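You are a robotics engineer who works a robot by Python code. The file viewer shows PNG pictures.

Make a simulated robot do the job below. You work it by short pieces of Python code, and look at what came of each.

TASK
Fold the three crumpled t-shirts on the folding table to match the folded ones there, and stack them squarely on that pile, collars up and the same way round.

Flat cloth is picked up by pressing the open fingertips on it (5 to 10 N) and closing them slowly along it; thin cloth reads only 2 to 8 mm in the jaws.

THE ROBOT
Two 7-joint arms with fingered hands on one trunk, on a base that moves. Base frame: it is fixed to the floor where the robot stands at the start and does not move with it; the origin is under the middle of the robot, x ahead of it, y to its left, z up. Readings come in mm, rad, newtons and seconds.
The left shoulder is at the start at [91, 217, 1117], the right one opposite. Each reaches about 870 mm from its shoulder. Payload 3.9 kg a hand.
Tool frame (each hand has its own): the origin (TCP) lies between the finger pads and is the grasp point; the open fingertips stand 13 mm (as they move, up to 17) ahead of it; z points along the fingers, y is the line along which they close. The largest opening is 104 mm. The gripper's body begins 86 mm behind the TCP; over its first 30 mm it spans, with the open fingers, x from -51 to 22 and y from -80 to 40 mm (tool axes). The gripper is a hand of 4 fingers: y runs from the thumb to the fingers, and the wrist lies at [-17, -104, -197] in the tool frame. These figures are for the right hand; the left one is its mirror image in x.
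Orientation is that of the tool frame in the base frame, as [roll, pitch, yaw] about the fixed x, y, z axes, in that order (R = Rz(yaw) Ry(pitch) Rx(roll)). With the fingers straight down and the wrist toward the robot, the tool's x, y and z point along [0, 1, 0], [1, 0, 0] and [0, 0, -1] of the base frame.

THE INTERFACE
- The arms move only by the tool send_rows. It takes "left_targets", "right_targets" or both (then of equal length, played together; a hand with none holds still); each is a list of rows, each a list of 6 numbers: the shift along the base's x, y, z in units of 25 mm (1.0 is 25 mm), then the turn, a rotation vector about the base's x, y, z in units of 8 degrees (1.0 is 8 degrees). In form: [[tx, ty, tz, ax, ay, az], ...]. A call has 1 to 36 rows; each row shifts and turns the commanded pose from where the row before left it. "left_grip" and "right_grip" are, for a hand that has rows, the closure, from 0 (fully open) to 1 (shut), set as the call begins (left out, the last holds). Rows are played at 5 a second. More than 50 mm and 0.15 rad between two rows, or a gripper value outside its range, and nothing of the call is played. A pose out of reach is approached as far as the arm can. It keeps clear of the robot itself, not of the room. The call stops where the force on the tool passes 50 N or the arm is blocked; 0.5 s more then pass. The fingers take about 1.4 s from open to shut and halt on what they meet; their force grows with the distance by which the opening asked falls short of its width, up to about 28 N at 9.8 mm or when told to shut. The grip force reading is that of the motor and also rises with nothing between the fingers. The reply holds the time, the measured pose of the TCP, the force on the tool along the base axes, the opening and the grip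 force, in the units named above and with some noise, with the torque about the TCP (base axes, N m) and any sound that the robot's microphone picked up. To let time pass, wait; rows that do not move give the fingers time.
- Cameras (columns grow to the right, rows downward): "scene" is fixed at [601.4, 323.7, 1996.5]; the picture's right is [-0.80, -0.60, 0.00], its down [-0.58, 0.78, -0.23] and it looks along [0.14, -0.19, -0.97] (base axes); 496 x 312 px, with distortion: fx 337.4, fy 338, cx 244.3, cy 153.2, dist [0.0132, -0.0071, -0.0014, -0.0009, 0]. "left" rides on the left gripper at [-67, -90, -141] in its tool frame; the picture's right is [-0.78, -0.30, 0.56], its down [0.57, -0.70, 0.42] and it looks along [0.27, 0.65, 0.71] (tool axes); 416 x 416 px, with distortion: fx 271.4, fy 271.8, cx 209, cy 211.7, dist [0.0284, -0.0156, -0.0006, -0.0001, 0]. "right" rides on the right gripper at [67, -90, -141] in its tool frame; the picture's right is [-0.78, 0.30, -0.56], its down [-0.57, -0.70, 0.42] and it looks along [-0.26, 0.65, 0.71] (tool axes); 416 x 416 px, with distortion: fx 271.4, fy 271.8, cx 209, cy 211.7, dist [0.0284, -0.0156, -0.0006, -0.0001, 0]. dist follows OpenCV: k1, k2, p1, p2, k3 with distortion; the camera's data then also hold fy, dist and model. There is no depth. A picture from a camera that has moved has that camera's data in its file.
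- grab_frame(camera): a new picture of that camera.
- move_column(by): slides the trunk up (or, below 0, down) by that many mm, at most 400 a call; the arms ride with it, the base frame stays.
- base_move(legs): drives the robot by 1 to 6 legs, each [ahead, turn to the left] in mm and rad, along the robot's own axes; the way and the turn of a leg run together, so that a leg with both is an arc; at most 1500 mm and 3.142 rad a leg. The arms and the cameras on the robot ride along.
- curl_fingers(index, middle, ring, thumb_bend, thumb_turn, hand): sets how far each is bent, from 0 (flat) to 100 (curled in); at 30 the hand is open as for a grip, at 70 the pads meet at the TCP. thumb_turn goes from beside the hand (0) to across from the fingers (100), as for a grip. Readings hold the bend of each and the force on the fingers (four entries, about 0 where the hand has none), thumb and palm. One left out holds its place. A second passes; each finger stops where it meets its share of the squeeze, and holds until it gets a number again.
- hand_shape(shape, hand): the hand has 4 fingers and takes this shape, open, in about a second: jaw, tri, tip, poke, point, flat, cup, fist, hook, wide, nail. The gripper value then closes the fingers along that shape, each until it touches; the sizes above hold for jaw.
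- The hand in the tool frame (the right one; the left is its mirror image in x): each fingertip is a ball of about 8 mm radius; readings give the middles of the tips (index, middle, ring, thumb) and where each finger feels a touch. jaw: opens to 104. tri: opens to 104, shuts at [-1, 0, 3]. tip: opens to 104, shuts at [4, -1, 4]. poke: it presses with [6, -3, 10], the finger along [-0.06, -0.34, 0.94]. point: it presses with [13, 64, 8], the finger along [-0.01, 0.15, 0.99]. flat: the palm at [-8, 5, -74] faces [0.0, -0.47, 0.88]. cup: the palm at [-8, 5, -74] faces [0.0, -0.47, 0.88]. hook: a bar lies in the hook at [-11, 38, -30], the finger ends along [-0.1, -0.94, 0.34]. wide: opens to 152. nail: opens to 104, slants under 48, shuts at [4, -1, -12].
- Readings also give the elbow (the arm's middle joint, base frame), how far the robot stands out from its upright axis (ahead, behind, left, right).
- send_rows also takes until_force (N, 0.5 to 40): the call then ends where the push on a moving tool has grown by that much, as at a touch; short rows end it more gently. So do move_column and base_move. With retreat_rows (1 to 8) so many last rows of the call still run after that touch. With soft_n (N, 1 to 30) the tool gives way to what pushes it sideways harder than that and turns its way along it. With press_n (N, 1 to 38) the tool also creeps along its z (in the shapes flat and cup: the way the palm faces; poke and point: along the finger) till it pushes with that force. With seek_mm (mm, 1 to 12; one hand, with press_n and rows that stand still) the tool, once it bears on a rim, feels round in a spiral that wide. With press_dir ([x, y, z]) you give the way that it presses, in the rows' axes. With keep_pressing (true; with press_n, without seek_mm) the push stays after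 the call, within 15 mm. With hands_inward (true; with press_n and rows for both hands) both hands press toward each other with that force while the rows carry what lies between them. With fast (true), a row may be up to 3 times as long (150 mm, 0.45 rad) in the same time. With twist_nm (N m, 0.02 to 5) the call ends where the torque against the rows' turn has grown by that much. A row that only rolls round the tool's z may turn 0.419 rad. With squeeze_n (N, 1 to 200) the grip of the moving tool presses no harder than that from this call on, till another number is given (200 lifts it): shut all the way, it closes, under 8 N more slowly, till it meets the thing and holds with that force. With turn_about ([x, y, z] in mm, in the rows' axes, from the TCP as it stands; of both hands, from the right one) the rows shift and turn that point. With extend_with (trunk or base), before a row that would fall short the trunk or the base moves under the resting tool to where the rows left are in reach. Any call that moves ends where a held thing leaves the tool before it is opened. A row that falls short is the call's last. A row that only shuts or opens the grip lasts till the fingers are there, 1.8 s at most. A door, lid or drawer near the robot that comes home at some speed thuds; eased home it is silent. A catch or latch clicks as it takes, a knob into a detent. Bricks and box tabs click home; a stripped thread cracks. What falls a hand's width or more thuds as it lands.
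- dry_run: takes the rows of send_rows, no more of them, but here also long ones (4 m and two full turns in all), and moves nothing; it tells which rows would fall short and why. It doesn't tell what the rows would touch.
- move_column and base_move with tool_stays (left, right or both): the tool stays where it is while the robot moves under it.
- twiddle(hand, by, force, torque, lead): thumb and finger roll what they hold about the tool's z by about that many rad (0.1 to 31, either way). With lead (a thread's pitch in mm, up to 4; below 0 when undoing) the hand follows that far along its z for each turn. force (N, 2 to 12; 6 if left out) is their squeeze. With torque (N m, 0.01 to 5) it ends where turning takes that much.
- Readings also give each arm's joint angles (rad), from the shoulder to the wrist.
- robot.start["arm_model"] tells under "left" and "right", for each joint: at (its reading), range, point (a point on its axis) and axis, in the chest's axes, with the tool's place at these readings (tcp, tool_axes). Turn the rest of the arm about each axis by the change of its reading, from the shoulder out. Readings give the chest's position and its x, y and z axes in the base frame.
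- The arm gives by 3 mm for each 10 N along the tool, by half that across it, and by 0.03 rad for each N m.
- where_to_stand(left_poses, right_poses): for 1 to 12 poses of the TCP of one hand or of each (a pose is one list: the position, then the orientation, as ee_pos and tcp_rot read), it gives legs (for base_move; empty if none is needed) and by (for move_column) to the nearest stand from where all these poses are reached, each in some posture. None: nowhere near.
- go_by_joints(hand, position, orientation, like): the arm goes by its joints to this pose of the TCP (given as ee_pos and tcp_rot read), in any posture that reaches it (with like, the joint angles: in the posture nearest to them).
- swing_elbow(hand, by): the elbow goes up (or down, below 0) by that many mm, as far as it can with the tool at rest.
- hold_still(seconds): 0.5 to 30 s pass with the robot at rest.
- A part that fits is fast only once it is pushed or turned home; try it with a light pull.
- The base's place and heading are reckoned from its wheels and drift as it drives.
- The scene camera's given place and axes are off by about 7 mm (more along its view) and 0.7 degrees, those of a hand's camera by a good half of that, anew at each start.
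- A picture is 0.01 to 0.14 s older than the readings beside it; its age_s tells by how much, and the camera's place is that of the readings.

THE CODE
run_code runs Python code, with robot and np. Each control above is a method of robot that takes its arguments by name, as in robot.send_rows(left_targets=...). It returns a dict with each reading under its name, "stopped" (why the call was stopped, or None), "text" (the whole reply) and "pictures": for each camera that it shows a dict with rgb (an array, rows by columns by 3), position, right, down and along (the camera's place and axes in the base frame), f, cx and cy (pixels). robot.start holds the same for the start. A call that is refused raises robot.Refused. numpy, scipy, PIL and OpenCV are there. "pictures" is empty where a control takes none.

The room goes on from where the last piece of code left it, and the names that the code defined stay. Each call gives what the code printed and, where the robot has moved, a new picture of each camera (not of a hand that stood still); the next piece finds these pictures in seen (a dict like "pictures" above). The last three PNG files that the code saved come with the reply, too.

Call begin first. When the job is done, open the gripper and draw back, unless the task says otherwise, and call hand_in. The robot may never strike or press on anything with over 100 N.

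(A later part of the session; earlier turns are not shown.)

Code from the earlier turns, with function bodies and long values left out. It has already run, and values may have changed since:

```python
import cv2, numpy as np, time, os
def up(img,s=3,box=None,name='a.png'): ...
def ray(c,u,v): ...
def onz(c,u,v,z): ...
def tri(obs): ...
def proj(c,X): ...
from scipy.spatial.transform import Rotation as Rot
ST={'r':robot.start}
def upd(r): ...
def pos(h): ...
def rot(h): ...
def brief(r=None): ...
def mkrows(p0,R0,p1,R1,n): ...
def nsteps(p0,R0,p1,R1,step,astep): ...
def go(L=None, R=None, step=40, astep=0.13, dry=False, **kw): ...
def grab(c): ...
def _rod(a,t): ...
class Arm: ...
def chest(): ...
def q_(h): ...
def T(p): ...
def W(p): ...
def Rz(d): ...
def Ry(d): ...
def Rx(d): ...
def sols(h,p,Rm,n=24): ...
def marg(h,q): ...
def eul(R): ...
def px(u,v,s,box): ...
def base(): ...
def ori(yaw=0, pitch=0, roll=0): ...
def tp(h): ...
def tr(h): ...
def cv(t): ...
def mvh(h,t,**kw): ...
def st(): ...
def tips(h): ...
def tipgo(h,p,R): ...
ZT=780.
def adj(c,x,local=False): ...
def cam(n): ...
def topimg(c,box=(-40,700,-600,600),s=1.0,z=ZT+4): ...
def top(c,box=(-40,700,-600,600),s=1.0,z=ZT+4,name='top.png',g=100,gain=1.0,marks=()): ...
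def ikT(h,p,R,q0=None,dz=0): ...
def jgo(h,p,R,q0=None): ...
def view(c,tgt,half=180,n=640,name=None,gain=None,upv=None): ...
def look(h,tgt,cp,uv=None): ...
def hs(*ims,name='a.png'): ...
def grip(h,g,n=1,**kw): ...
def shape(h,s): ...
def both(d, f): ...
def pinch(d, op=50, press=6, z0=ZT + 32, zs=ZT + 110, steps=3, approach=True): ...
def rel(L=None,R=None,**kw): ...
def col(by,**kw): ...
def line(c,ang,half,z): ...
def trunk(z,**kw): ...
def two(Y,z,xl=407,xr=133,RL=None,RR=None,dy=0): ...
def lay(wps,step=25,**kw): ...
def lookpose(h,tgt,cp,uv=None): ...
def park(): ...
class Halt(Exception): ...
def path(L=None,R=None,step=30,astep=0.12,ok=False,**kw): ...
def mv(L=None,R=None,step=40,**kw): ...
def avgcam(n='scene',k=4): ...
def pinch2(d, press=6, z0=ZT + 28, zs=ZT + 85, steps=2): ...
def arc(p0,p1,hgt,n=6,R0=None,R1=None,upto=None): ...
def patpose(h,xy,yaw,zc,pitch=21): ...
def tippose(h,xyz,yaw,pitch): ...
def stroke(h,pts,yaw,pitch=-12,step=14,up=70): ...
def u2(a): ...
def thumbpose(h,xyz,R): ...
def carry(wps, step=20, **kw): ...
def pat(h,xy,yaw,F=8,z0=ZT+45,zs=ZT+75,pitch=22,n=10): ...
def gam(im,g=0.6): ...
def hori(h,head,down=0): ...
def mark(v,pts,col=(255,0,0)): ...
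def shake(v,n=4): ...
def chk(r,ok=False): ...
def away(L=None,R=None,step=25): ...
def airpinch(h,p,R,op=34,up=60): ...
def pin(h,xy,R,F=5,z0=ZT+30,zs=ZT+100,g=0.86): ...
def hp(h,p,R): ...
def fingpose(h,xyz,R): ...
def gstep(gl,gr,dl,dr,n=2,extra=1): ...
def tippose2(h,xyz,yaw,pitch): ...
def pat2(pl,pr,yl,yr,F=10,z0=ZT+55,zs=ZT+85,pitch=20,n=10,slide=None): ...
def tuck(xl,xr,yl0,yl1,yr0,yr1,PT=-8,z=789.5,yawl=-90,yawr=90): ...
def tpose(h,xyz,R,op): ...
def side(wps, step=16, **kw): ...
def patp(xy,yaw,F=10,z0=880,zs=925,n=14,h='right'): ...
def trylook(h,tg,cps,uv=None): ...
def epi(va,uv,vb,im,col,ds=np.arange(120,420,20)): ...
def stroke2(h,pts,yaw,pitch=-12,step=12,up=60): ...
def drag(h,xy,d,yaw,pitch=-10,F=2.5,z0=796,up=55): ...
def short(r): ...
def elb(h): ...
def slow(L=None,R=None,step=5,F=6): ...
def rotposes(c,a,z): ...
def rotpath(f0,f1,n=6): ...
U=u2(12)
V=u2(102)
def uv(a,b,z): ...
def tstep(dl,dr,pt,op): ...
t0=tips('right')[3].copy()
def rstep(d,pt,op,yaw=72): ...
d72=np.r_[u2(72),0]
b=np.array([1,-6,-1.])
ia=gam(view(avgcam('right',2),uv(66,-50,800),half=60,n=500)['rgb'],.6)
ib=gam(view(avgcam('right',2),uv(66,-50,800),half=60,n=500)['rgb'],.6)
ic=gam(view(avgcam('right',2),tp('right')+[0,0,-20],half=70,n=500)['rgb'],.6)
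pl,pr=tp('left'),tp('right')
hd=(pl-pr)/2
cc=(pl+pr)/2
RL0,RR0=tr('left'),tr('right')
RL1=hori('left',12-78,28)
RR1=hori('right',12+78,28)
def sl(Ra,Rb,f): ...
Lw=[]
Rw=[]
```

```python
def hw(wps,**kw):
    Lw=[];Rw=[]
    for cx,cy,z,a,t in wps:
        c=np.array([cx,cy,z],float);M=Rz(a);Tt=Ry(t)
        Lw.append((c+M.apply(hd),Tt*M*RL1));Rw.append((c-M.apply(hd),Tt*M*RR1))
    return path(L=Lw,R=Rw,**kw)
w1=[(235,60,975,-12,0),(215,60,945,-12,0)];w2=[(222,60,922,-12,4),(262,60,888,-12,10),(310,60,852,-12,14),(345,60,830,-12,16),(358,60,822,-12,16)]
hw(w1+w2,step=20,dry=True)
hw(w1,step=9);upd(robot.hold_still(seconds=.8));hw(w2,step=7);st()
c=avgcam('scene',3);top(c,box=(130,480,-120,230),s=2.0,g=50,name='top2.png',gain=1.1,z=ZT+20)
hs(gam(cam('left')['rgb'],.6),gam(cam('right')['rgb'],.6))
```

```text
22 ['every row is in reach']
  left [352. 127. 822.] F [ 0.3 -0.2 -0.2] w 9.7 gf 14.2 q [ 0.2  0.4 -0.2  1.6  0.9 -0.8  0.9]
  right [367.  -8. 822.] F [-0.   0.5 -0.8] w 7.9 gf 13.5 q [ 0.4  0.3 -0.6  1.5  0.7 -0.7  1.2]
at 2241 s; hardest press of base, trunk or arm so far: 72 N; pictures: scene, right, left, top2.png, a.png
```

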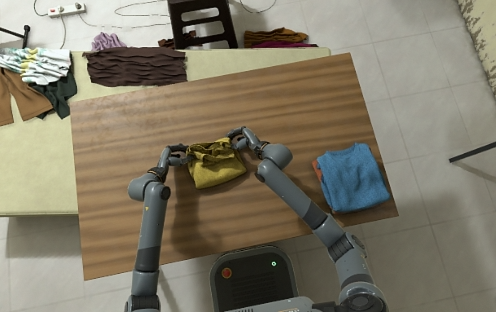

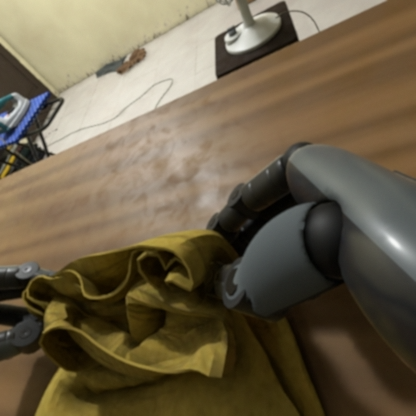

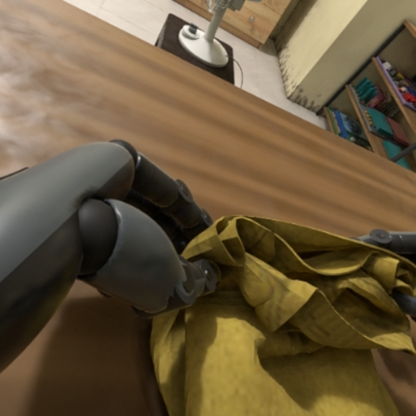

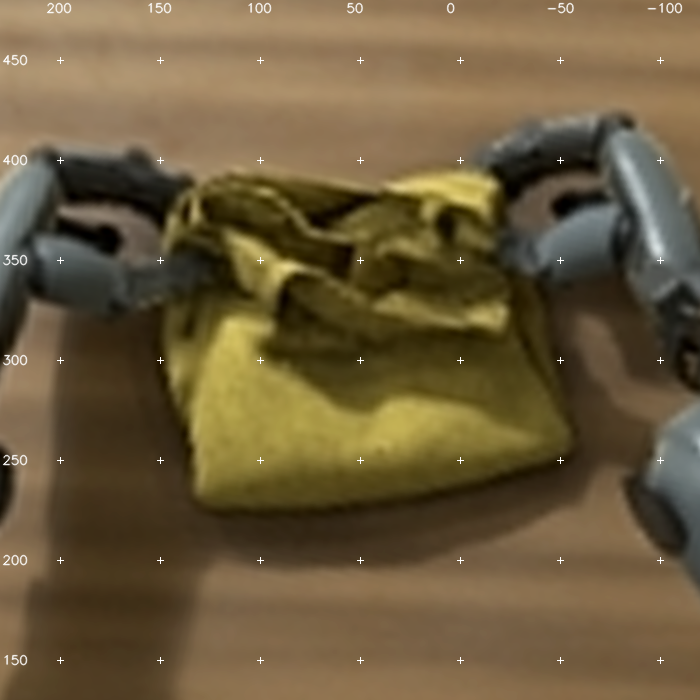

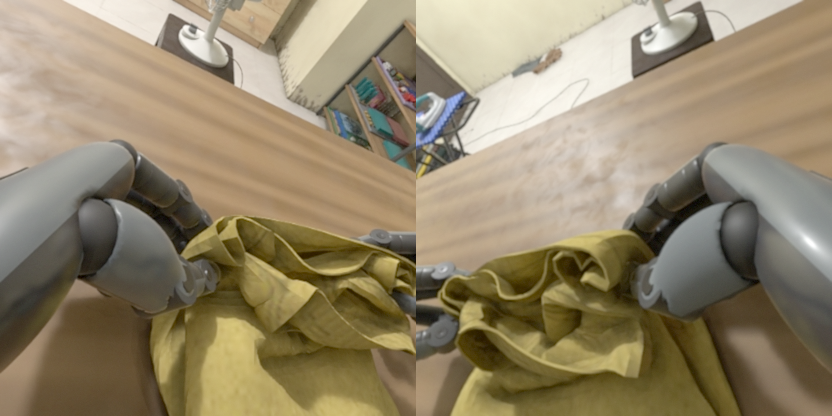

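```python
slow(L=[6,0,-4],R=[6,0,-4],step=3)
grip('both',.66,n=3)
slow(L=[14,38,6],R=[18,-36,6],step=4)
slow(L=[0,15,40],R=[0,-15,40],step=7)
hs(gam(cam('left')['rgb'],.6),gam(cam('right')['rgb'],.6));st()
c=avgcam('scene',3);top(c,box=(150,500,-120,230),s=2.0,g=50,name='top2.png',gain=1.1,z=ZT+20);
```

```text
left [370. 181. 865.] F [-0.5 -0.5  0.5] w 35.6 gf 0.1 q [ 0.2  0.5 -0.1  1.6  1.1 -0.9  0.8]
  right [390. -59. 862.] F [ 0.8 -0.4  0.2] w 34.3 gf 0.0 q [ 0.4  0.4 -0.5  1.5  0.8 -0.8  1.2]
at 2248 s; hardest press of base, trunk or arm so far: 72 N; pictures: scene, right, left, a.png, top2.png
```

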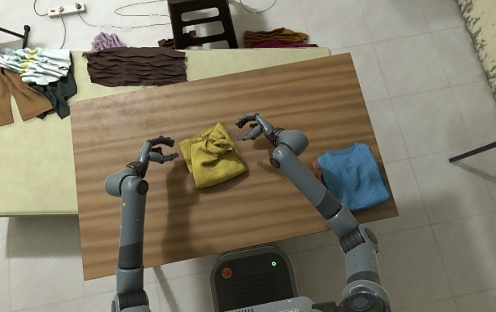

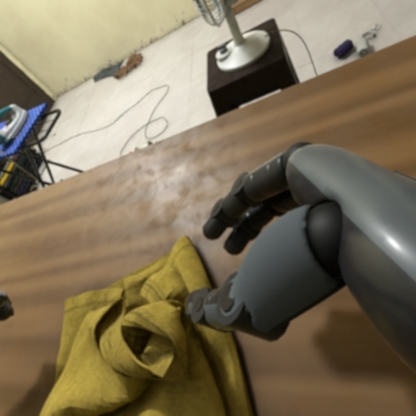

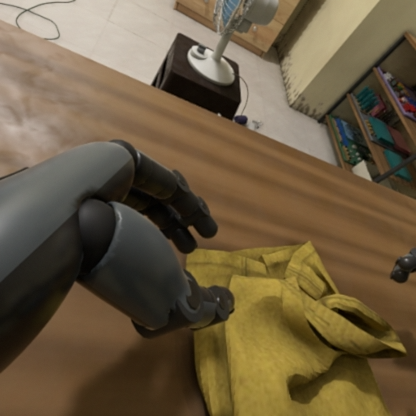

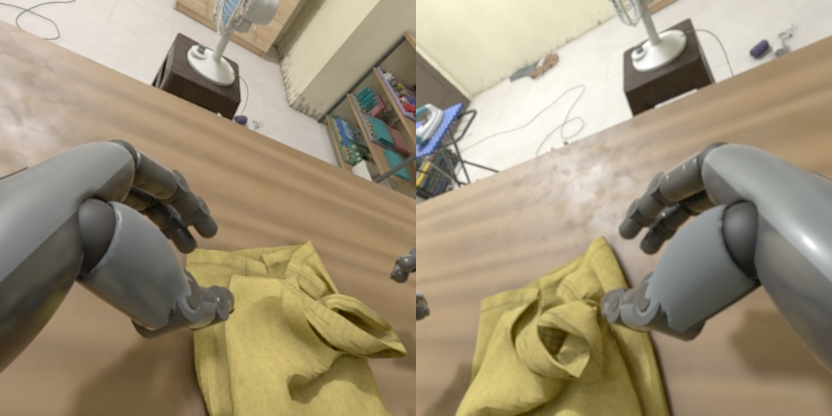

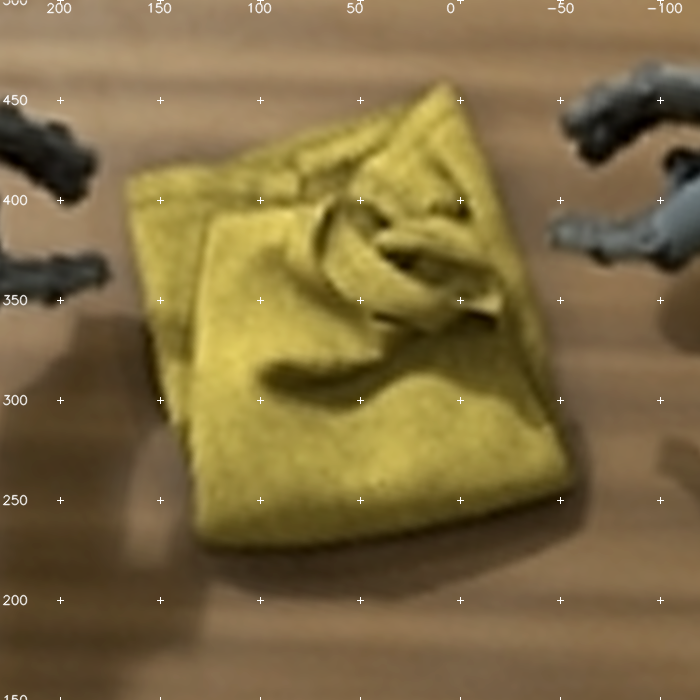

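```python
away(L=[0,0,50],R=[0,-20,60])
jgo('left',(250,130,930),ori(-75,0));jgo('right',(260,-130,950),ori(70,-10))
shape('right','flat');print(elb('left').round())
pin('left',(262,72),ori(-80,0),F=8,z0=ZT+36,zs=ZT+85)
stroke2('right',[(288,5,803),(340,10,802),(400,18,800),(470,28,797)],80,pitch=-25,step=8,up=75)
away(R=[-60,-110,20])
hs(gam(cam('left')['rgb'],.6),gam(cam('right')['rgb'],.6));st()
c=avgcam('scene',3);top(c,box=(150,500,-120,230),s=2.0,g=50,name='top2.png',gain=1.1,z=ZT+20);
```

```text
[ 217.  443. -129.]
pin [262.  71. 799.]
  ! right hand out of reach, approached as far as the arm can: row 31 (row 31: the arm is stretched; short by 11.0 mm and 0.0 rad)
  left [263.  70. 800.] F [-0.1 -1.8  7.5] w 9.2 gf 0.1 q [ 0.5  0.7 -0.8  1.7  1.3 -1.1 -0.6]
  right [406. -77. 827.] F [ 0.1  0.1 -0.2] w 96.0 gf 0.0 q [ 1.3  0.1 -1.2  0.3  1.6 -1.2 -1. ]
Traceback (most recent call last):
  File "code243", line 6, in <module>
    stroke2('right',[(288,5,803),(340,10,802),(400,18,800),(470,28,797)],80,pitch=-25,step=8,up=75)
    ~~~~~~~^^^^^^^^^^^^^^^^^^^^^^^^^^^^^^^^^^^^^^^^^^^^^^^^^^^^^^^^^^^^^^^^^^^^^^^^^^^^^^^^^^^^^^^^
  File "code191", line 9, in stroke2
    path(**{('L' if h=='left' else 'R'):[tippose2(h,p,yaw,pitch) for p in pts]},step=step)
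    ~~~~^^^^^^^^^^^^^^^^^^^^^^^^^^^^^^^^^^^^^^^^^^^^^^^^^^^^^^^^^^^^^^^^^^^^^^^^^^^^^^^^^^
  File "code48", line 23, in path
    r=chk(upd(robot.send_rows(**{h+'_targets':v[i:i+36] for h,v in rows.items()},**kw)),ok)
  File "code98", line 6, in chk
    if (m or r['stopped']) and not ok: st();raise Halt('fell short or stopped')
                                            ^^^^^^^^^^^^^^^^^^^^^^^^^^^^^^^^^^^
Halt: fell short or stopped
at 2267 s; hardest press of base, trunk or arm so far: 72 N; pictures: scene, right, left
```

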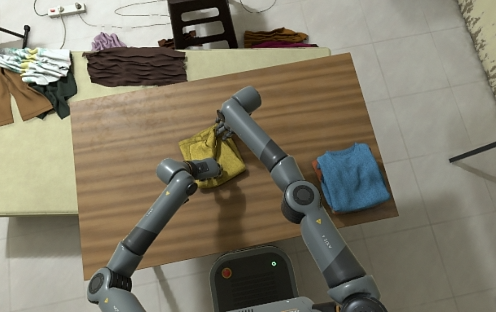

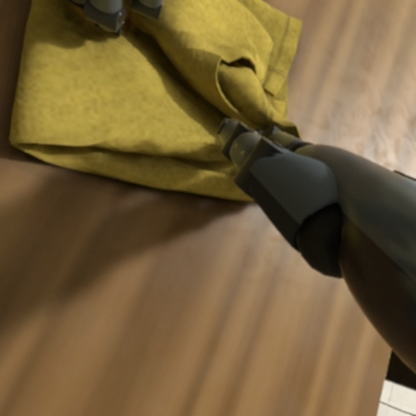

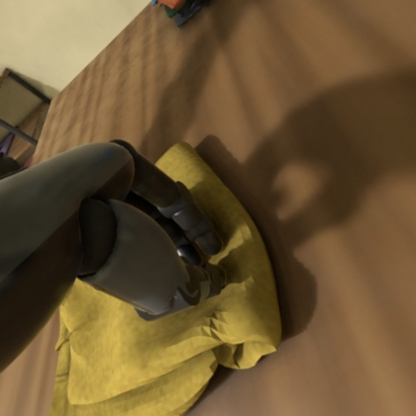

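```python
mv(R=tippose2('right',(468,28,800),50,-18),step=8,astep=.06)
away(R=[0,0,60],step=12);away(R=[-90,-110,30])
away(L=[0,0,60],step=10);mv(L=([250,300,930],ori(-65,10)))
c=avgcam('scene',4);top(c,box=(150,500,-120,230),s=2.0,g=50,name='top2.png',gain=1.1,z=ZT+20)
hs(gam(view(cam('left'),(360,60,800),half=140,n=650)['rgb']));st()
```

```text
! stopped in row 5 (left hand): the held thing left the tool; the commanded pose is now the measured one
  left [251. 299. 931.] F [ 0.6 -0.2  0.1] w 12.4 gf 0.1 q [ 0.1  1.2 -0.1  1.9  1.8 -1.1 -0.8]
  right [ 306. -153.  905.] F [-0.1  0.2  0.1] w 96.0 gf 0.1 q [ 1.1  1.  -1.2  1.8  1.4 -1.1  0.1]
at 2277 s; hardest press of base, trunk or arm so far: 72 N; pictures: scene, right, left, top2.png, a.png
```

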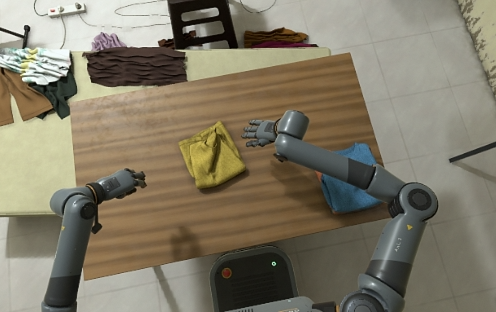

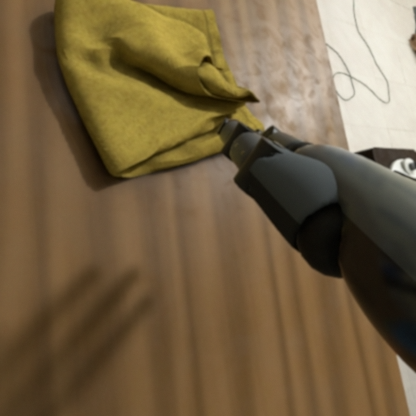

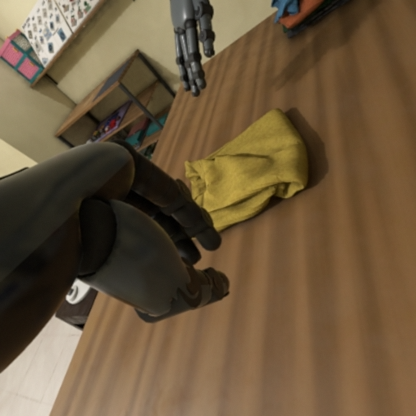

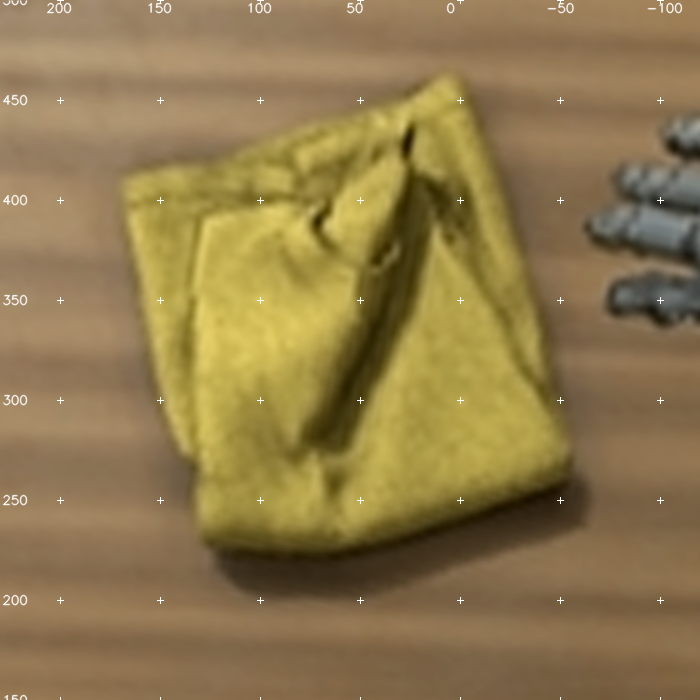

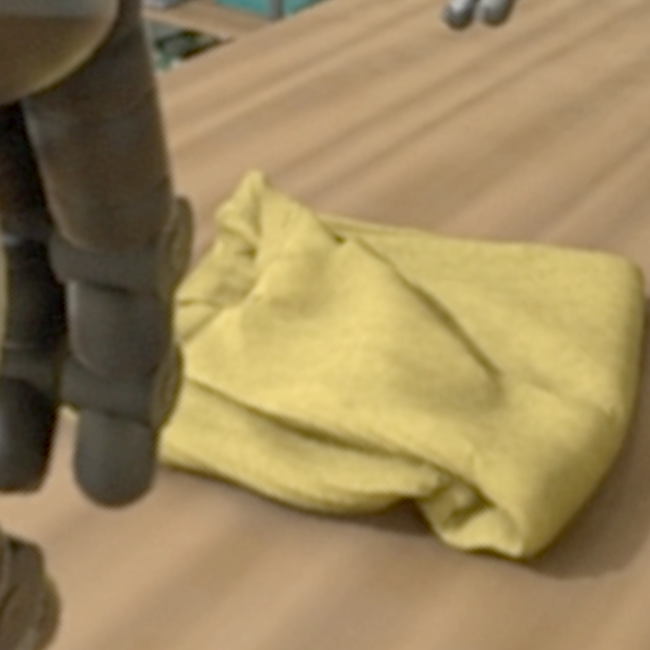

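```python
shape('right','tri');grip('right',.5,n=2)
tg=(375,45,805)
c1=trylook('right',tg,[(400,-140,960),(370,-150,970)]);v1=view(c1,tg,half=110,n=700)
mv(R=([300,-150,960],None))
c2=trylook('left',tg,[(360,110,1060),(330,130,1050)]);v2=view(c2,tg,half=110,n=700)
hs(gam(v1['rgb']),gam(v2['rgb']));st()
```

```text
cam at (400, -140, 960)
cam at (360, 110, 1060)
  left [328. 138. 900.] F [-0.4 -0.2  0.9] w 12.4 gf 0.1 q [ 0.8  0.7 -0.7  1.5  1.1 -1.6  1. ]
  right [ 301. -152.  959.] F [ 0.3 -0.4  0.8] w 52.9 gf 0.0 q [ 0.8  0.7 -0.5  1.4  1.5 -1.7  0.8]
at 2286 s; hardest press of base, trunk or arm so far: 72 N; pictures: scene, right, left, a.png
```

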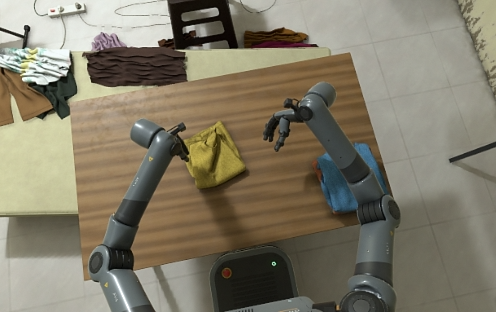

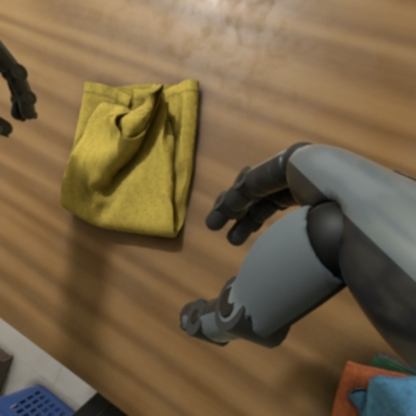

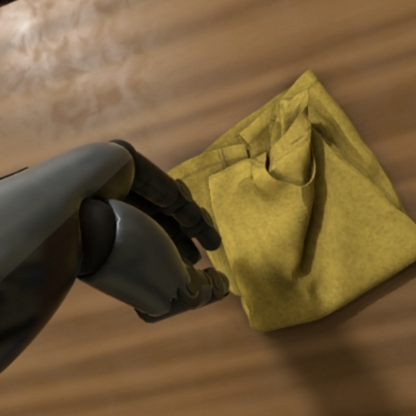

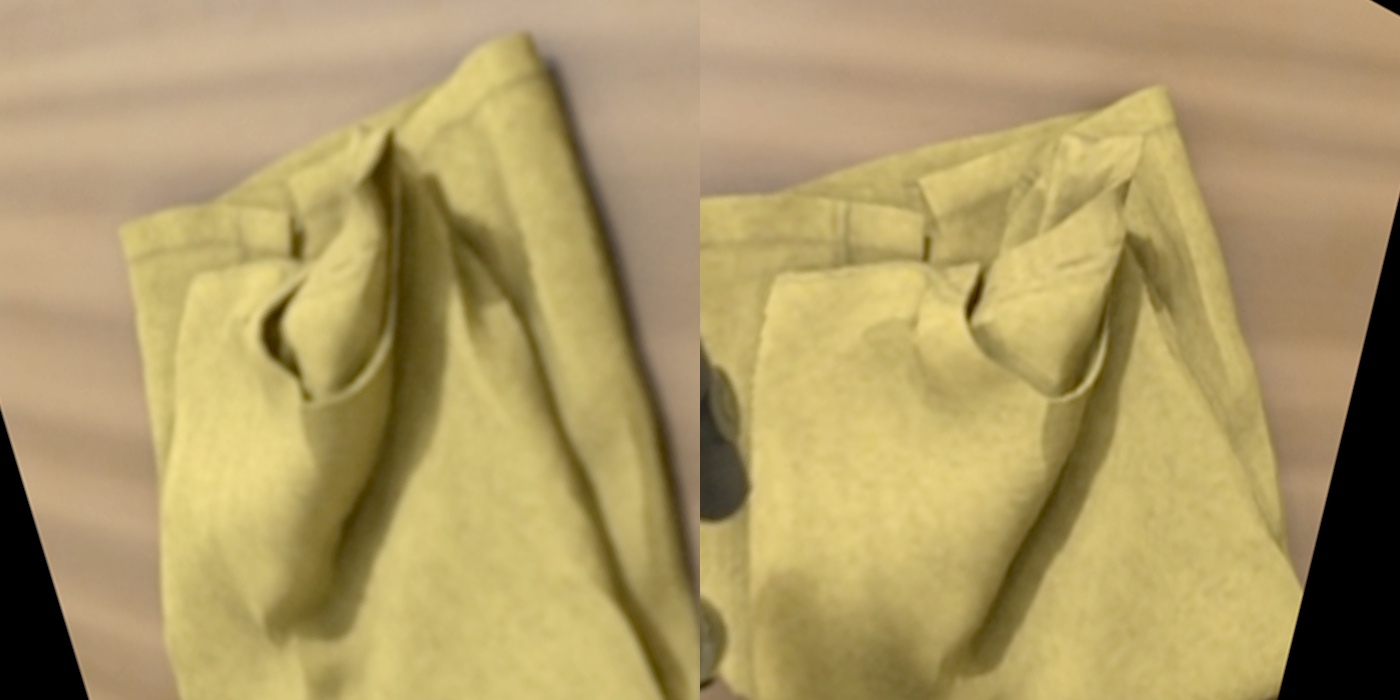

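```python
jgo('left',(330,150,930),ori(-70,0));jgo('right',(330,-130,950),ori(75,-10))
shape('right','flat')
pin('left',(345,108),ori(-70,0),F=8,z0=ZT+36,zs=ZT+85)
def ldrag(h,xy,d,yaw,pitch=-22,F=1.5,z0=822,up=55,zmin=794):
    mvh(h,tippose2(h,[*xy,z0+35],yaw,pitch));mvh(h,tippose2(h,[*xy,z0],yaw,pitch),step=15)
    r=slow(**{h[0].upper():[0,0,zmin-z0]},step=2,F=F);print('tips',tips(h)[:3,2].round(),r[h+'_ft_force'])
    rel(**{h[0].upper():[*d,0]},step=5);print(ST['r'][h+'_ft_force'])
    away(**{h[0].upper():[0,0,up]},step=12)
ldrag('right',(368,10),(12,-42),85)
away(R=[-50,-60,20])
c=avgcam('scene',4);i1=top(c,box=(150,500,-120,230),s=2.0,g=50,name=None,gain=1.1,z=ZT+20)
hs(i1,gam(view(cam('left'),(385,30,805),half=90,n=650)['rgb']));st()
```

```text
pin [345. 110. 799.]
  ! stopped in row 14 (right hand): the force on the tool changed by as much as was asked; the commanded pose now lies on the row's line, as far along as the tool got
tips [803. 796. 802.] [-0.4, -0.8, 0.9]
[0.4, 0.9, -0.1]
  left [345. 110. 799.] F [-1.1  1.7  8.5] w 13.1 gf 0.0 q [ 0.6  0.6 -0.7  1.4  1.3 -1.  -0.7]
  right [ 312. -194.  890.] F [-0.2 -0.3 -0.4] w 0.2 gf 0.1 q [ 0.8  0.8 -0.7  1.6  1.3 -1.5 -0.7]
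at 2308 s; hardest press of base, trunk or arm so far: 72 N; pictures: scene, right, left, a.png
```

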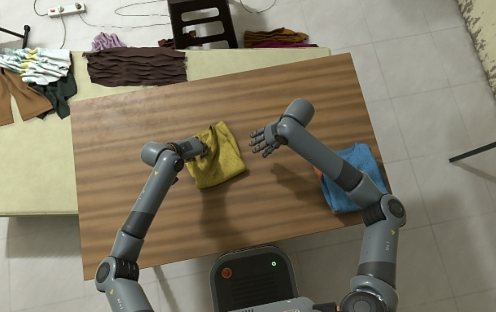

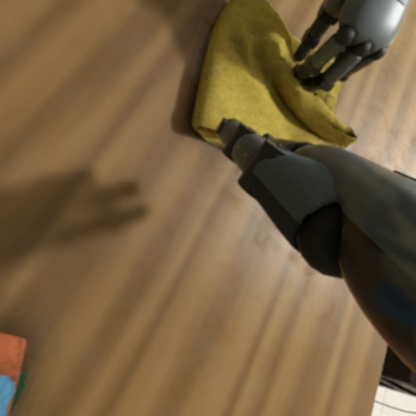

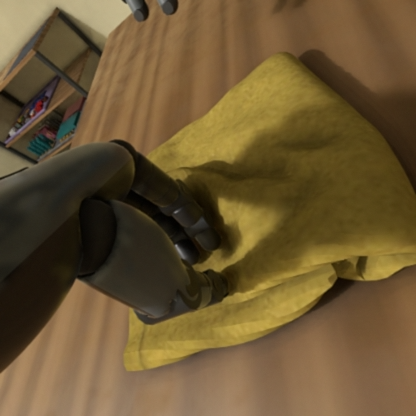

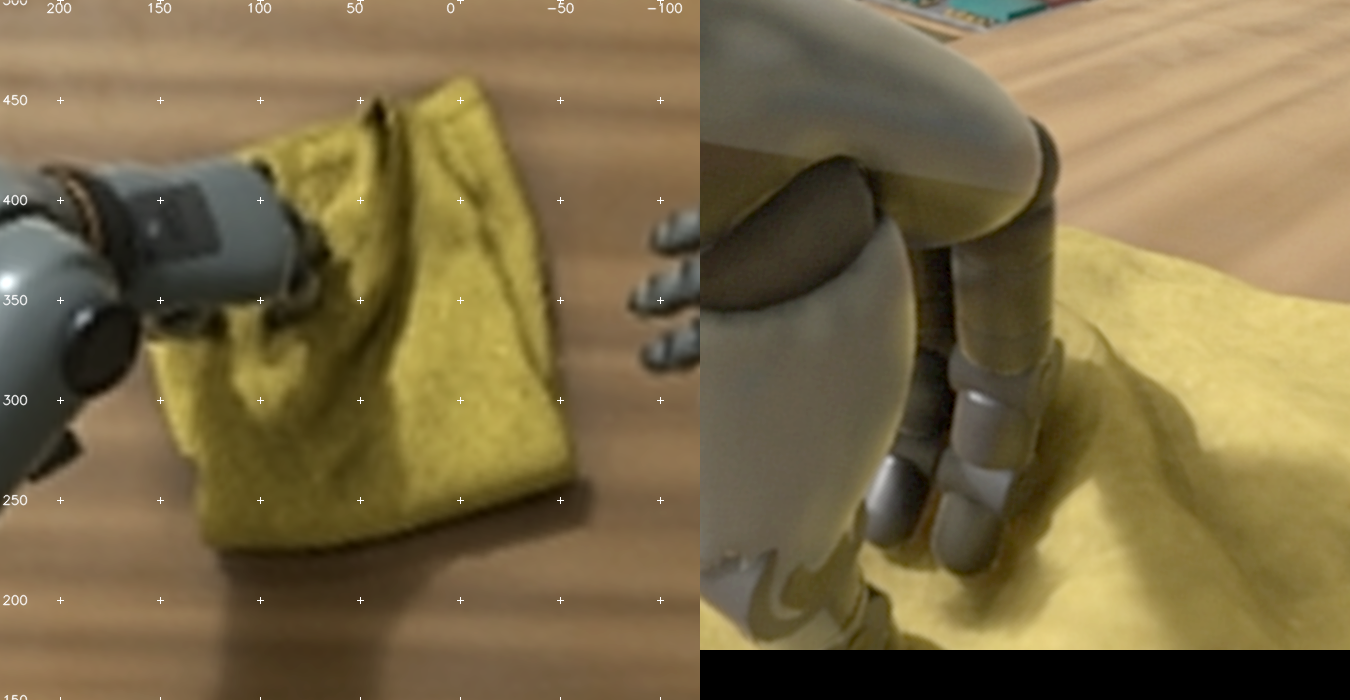

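```python
away(L=[0,0,60],step=10);mv(L=([300,220,920],ori(-70,-10)))
shape('right','tri');shape('left','flat')
mv(R=([370,-10,890],ori(60,0)),right_grip=.86);print(elb('right').round())
pin('right',(375,-3),ori(60,0),F=8,z0=ZT+34,zs=ZT+85)
ldrag('left',(362,105),(8,34),-72)
away(R=[0,0,60],step=10)
mv(L=([250,320,930],ori(-65,10)),R=([280,-190,950],ori(55,10)))
c=avgcam('scene',4);i1=top(c,box=(150,500,-120,230),s=2.0,g=50,name=None,gain=1.1,z=ZT+20)
hs(i1,gam(view(cam('right'),(370,50,805),half=120,n=650)['rgb']));st()
```

```text
[ 317. -288. -156.]
pin [373.  -4. 798.]
  ! stopped in row 14 (left hand): the force on the tool changed by as much as was asked; the commanded pose now lies on the row's line, as far along as the tool got
tips [803. 796. 803.] [0.5, -0.4, 0.7]
[-0.7, -0.9, -0.1]
  left [249. 321. 931.] F [ 0.4  0.2 -0.2] w 0.0 gf 0.1 q [ 0.1  1.2 -0.   1.9  1.8 -1.2 -0.9]
  right [ 279. -189.  950.] F [-0.2  0.9  0.7] w 15.3 gf 0.0 q [ 0.3  0.9 -0.3  2.   1.3 -1.2 -0.3]
at 2332 s; hardest press of base, trunk or arm so far: 72 N; pictures: scene, right, left, a.png
```

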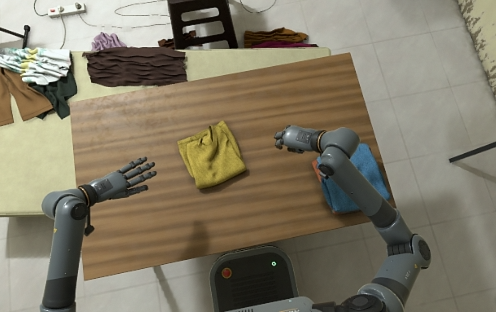

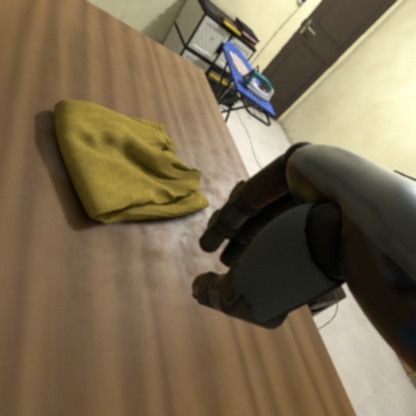

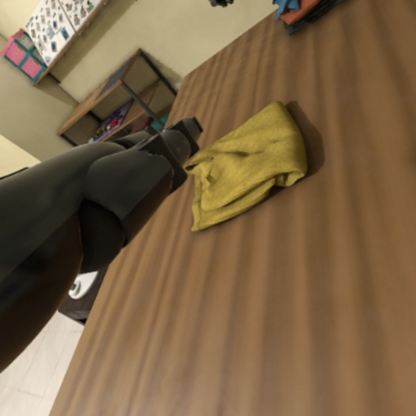

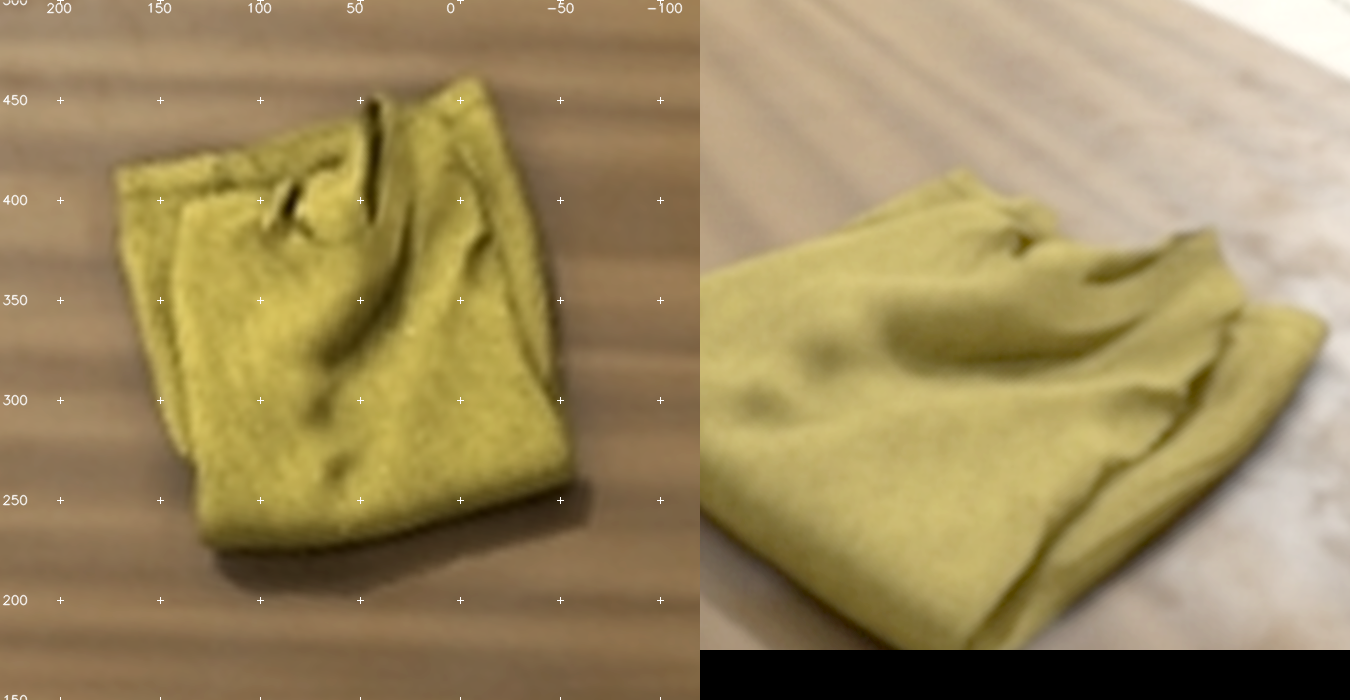

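```python
shape('right','flat');trunk(1170,tool_stays='both')
def ldrag2(pl,pr,dl,dr,yl=-72,yr=75,pitch=-20,F=3,z0=820,zmin=788,up=55):
    mv(L=tippose2('left',[*pl,z0+40],yl,pitch),R=tippose2('right',[*pr,z0+40],yr,pitch))
    mv(L=tippose2('left',[*pl,z0],yl,pitch),R=tippose2('right',[*pr,z0],yr,pitch),step=15)
    for h in ('left','right'):
        r=slow(**{h[0].upper():[0,0,zmin-z0]},step=2,F=F);print(h,tips(h)[:3,2].round(),r[h+'_ft_force'])
    rel(L=[*dl,0],R=[*dr,0],step=4);print(ST['r']['left_ft_force'],ST['r']['right_ft_force'])
    away(L=[0,0,up],R=[0,0,up],step=10)
ldrag2((372,116),(398,12),(12,30),(0,-16))
mv(L=([250,330,930],ori(-65,10)),R=([280,-220,950],ori(55,10)))
c=avgcam('scene',4);i1=top(c,box=(150,500,-120,230),s=2.0,g=50,name=None,gain=1.1,z=ZT+20)
hs(i1,gam(view(cam('right'),(370,50,805),half=120,n=650)['rgb']));st()
```

```text
! stopped in row 16 (left hand): the force on the tool changed by as much as was asked; the commanded pose now lies on the row's line, as far along as the tool got
left [802. 794. 801.] [-1.6, -0.5, 3.1]
right [799. 797. 798.] [-1.0, 0.6, 2.3]
[-0.7, -0.5, 1.9] [0.7, 0.4, 5.0]
  left [249. 330. 930.] F [-0.1 -0.1  0.1] w 0.0 gf 0.1 q [ 0.1  1.3  0.   1.9  1.9 -1.2 -0.9]
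  right [ 279. -218.  949.] F [-0.2 -0.6  0.1] w 96.1 gf 0.0 q [ 0.3  1.  -0.2  2.   1.4 -1.2 -0.4]
at 2353 s; hardest press of base, trunk or arm so far: 72 N; pictures: scene, right, left, a.png
```

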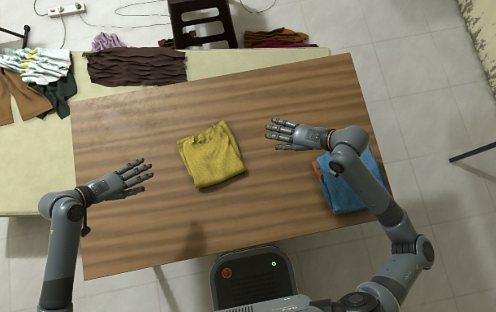

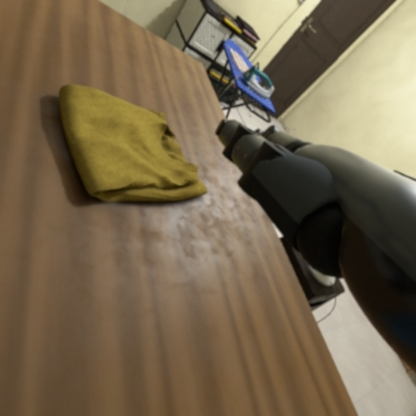

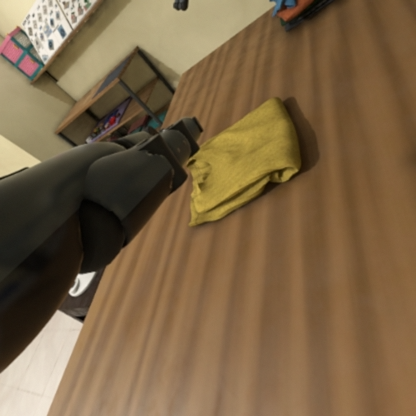

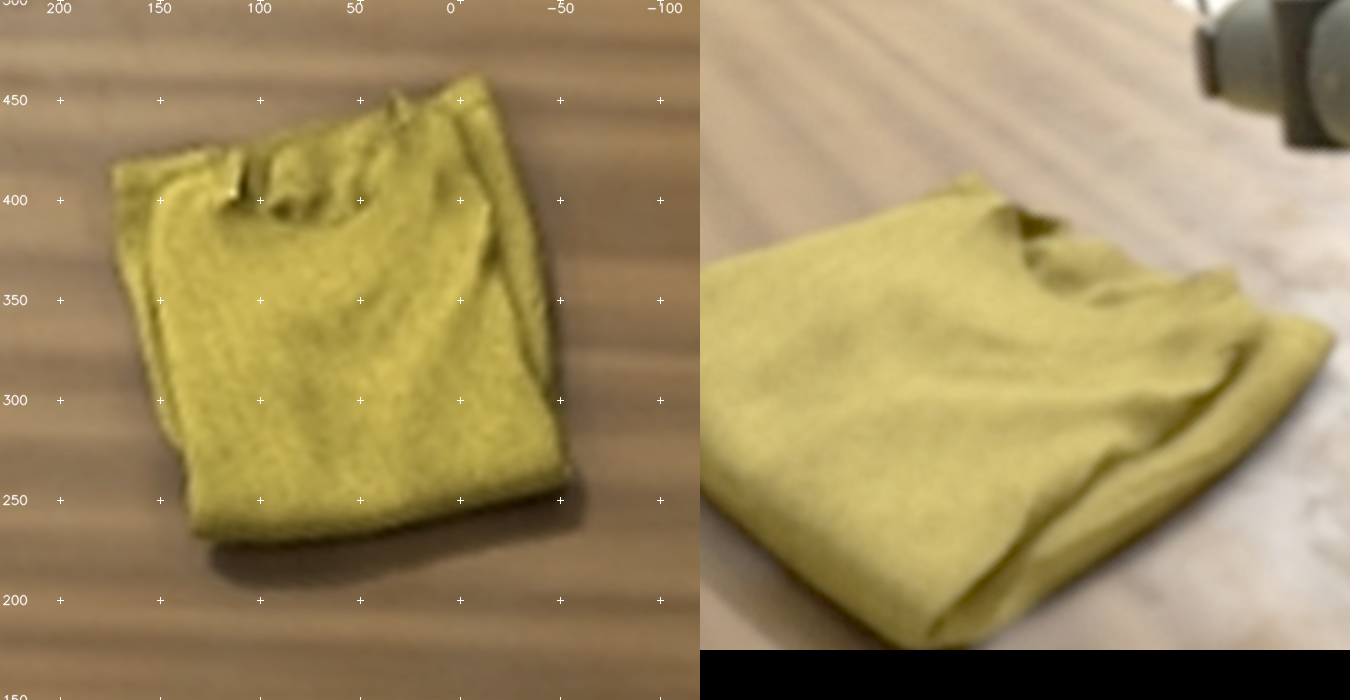

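```python
ldrag2((392,128),(415,14),(12,16),(4,-14),F=2.5)
def gpat(pl,pr,yl,yr,F=8,z0=ZT+42,zs=ZT+70,zmin=ZT+2,pitch=18):
    d={h:(p,y) for h,p,y in (('left',pl,yl),('right',pr,yr)) if p is not None}
    mv(**{h[0].upper():patpose(h,p,y,zs,pitch) for h,(p,y) in d.items()})
    mv(**{h[0].upper():patpose(h,p,y,z0,pitch) for h,(p,y) in d.items()},step=15)
    for h in d:
        e=elb(h)
        if e[0]<60 and abs(e[1])<330: print('elbow near',h,e.round());raise Halt('elbow')
        n=int((z0-zmin)/2);r=upd(robot.send_rows(**{h+'_targets':[[0,0,-2/25,0,0,0]]*n},until_force=F))
        if r['stopped'] and 'as much as was asked' not in r['stopped']: raise Halt(r['stopped'])
        print(h,tips(h)[:3,2].round(),r[h+'_ft_force'],e.round())
    mv(**{h[0].upper():patpose(h,p,y,zs,pitch) for h,(p,y) in d.items()},step=15)
trunk(1230,tool_stays='both')
gpat((395,120),(415,30),-12,38)
mv(L=([250,330,930],ori(-65,10)),R=([280,-220,950],ori(55,10)))
c=avgcam('scene',4);i1=top(c,box=(150,500,-120,230),s=2.0,g=50,name=None,gain=1.1,z=ZT+20)
hs(i1,gam(view(cam('right'),(350,50,805),half=130,n=650)['rgb']));st()
```

```text
! stopped in row 16 (left hand): the force on the tool changed by as much as was asked; the commanded pose now lies on the row's line, as far along as the tool got
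left [801. 794. 801.] [-0.2, -0.2, 1.4]
  ! stopped in row 15 (right hand): the force on the tool changed by as much as was asked; the commanded pose now lies on the row's line, as far along as the tool got
right [804. 796. 803.] [0.5, -0.8, 0.8]
[0.1, -0.1, 0.3] [-0.8, -0.5, -0.8]
left [793. 793. 793.] [-1.2, -0.3, 4.5] [ 113.  306. -276.]
right [791. 791. 793.] [0.6, 0.2, 3.3] [ 209. -276. -253.]
  left [250. 330. 929.] F [ 0.5 -0.1 -0.7] w 0.0 gf 0.0 q [ 0.2  1.4 -0.3  1.8  2.1 -0.9 -1.1]
  right [ 282. -218.  951.] F [ 0.9  0.  -0.8] w 96.1 gf 0.0 q [ 0.3  1.1 -0.4  2.   1.4 -1.  -0.4]
at 2385 s; hardest press of base, trunk or arm so far: 72 N; pictures: scene, a.png
```

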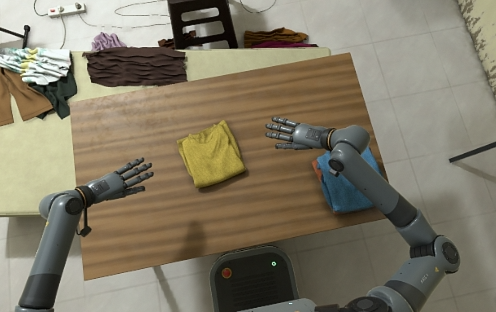

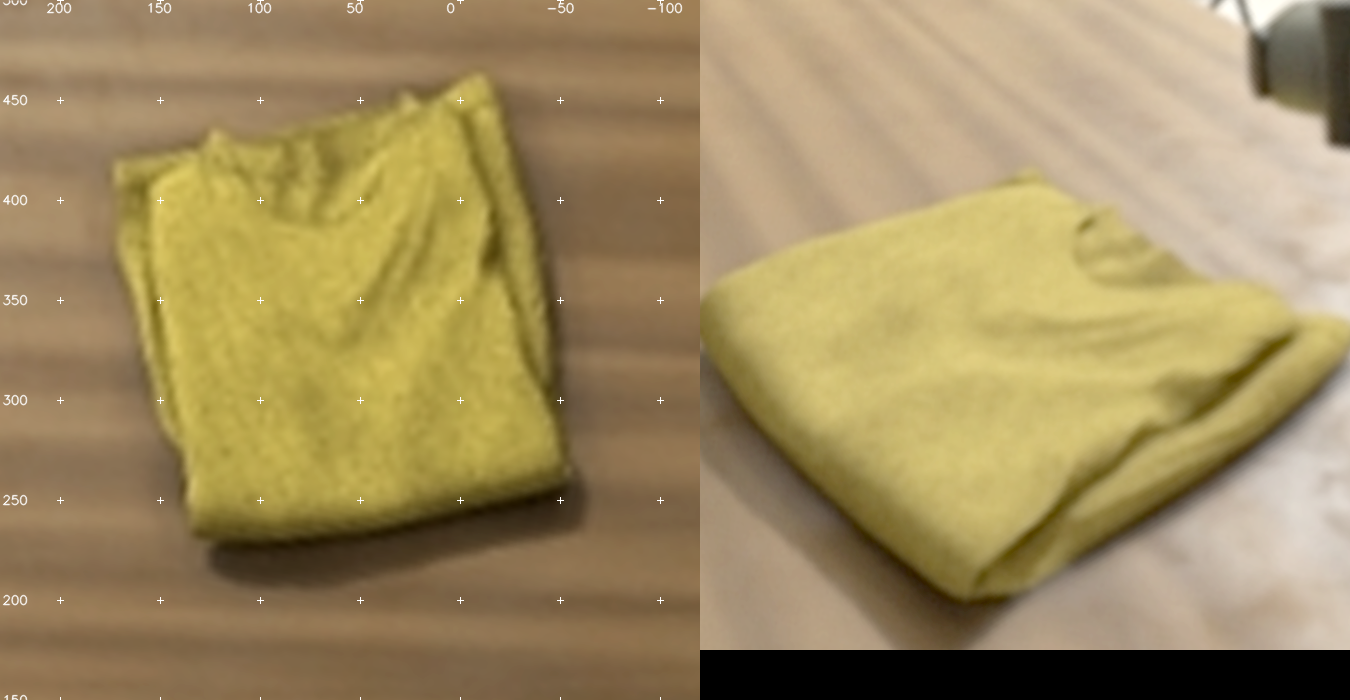

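```python
mv(L=([330,300,960],ori(-50,10)),R=([360,-150,980],ori(45,10)))
r=upd(robot.base_move(legs=[[-120,0]]));short(r);print(T(chest()[0]).round(),base())
trunk(1150,tool_stays='both')
gpat((268,95),(290,-2),-12,32,F=10,z0=ZT+52,zs=ZT+80)
gpat((320,112),(345,8),-12,32,F=10,z0=ZT+45,zs=ZT+75)
mv(L=([170,300,930],ori(-55,15)),R=([200,-190,960],ori(45,15)))
c=avgcam('scene',4);i1=top(c,box=(150,500,-120,230),s=2.0,g=50,name=None,gain=1.1,z=ZT+20)
hs(i1,gam(view(cam('right'),(340,50,805),half=130,n=650)['rgb']));st()
```

```text
[-3.930e+02  1.000e+00  1.231e+03] (array([284.3, 617.8,   0. ]), -0.752)
left [796. 796. 796.] [-0.2, 1.3, 5.5] [ 167.  380. -224.]
right [796. 797. 797.] [0.7, -0.5, 5.2] [ 214. -335. -230.]
left [797. 795. 795.] [0.9, -1.1, 4.4] [ 197.  370. -218.]
right [797. 796. 797.] [0.5, -0.1, 2.3] [ 254. -303. -217.]
  left [170. 299. 928.] F [0.3 0.6 0.9] w 0.0 gf 0.0 q [ 0.4  1.6 -0.5  1.9  2.2 -0.7 -0.8]
  right [ 200. -187.  960.] F [ 0.1 -0.3 -0.6] w 0.0 gf 0.0 q [ 0.5  1.1 -0.4  2.   1.3 -0.9 -0. ]
at 2421 s; hardest press of base, trunk or arm so far: 72 N; pictures: scene, right, left, a.png
```

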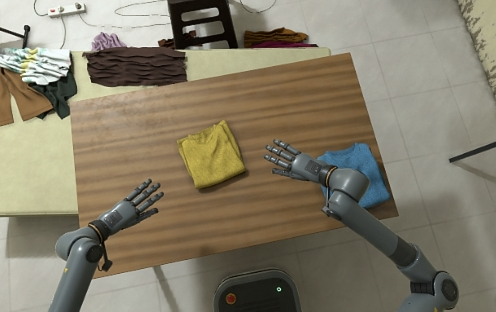

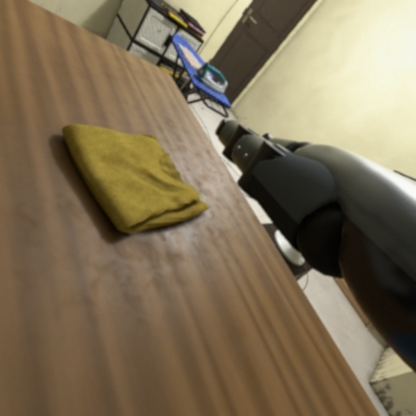

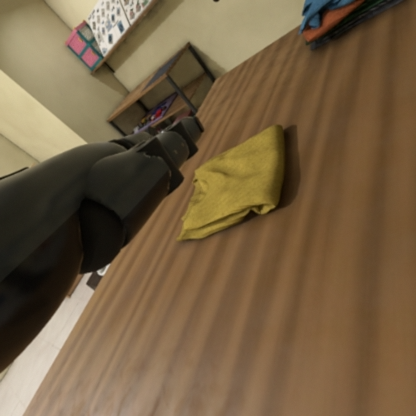

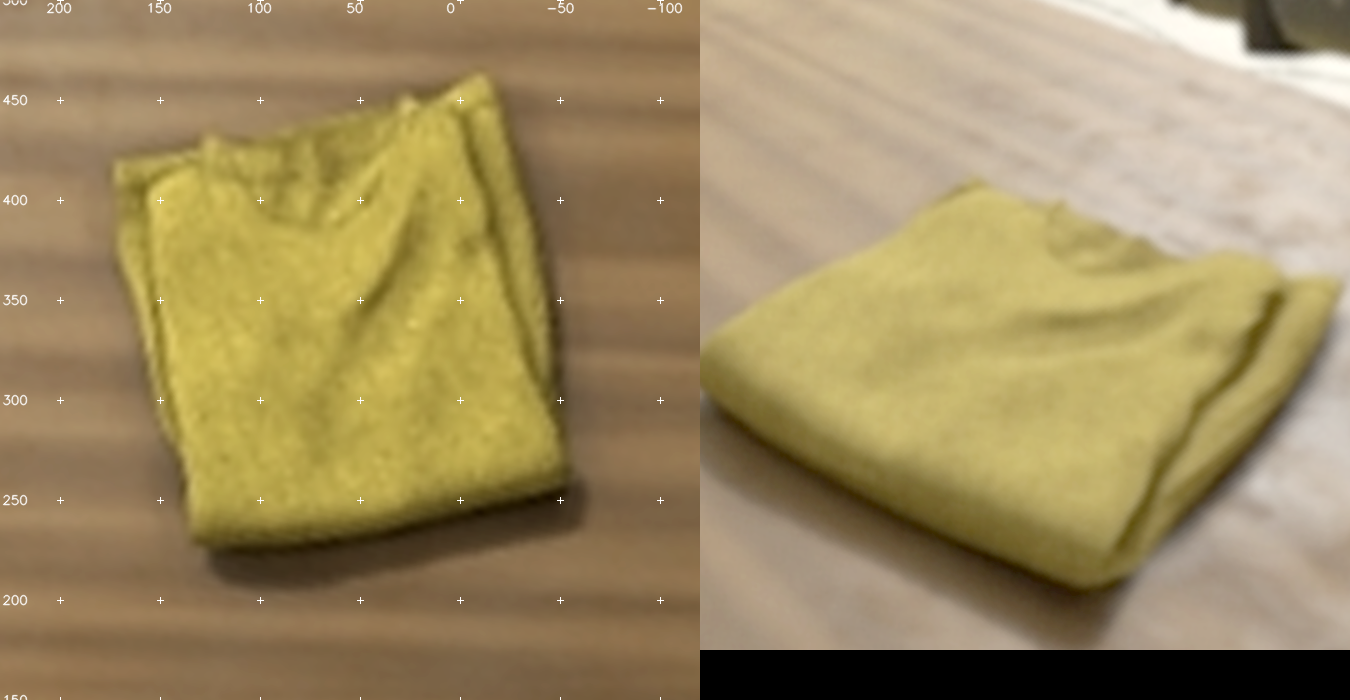

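```python
shape('both','tri');grip('both',.55,n=2)
tg=(150,-400,850)
c1=trylook('right',tg,[(120,-110,900),(100,-110,930)]);v1=view(c1,tg,half=150,n=800)
im=np.ascontiguousarray(gam(v1['rgb']))
for z in (780,800,820,840,860,880,900):
    for x in (50,150,250):
        u,w=proj(v1,W((x,-400,z)));cv2.circle(im,(int(u),int(w)),2,(255,0,0),-1)
    cv2.putText(im,str(z),(int(u)-36,int(w)+4),0,.45,(255,0,0))
hs(im);st()
```

```text
cam at (120, -110, 900)
  left [169. 299. 928.] F [0.4 0.6 0. ] w 46.8 gf 0.1 q [ 0.4  1.6 -0.5  1.9  2.2 -0.7 -0.8]
  right [ 178. -201.  903.] F [ 0.   0.4 -0.3] w 46.6 gf 0.1 q [ 1.6  0.6 -1.9  1.7  1.3 -1.8 -1.4]
at 2428 s; hardest press of base, trunk or arm so far: 72 N; pictures: scene, right, left, a.png
```

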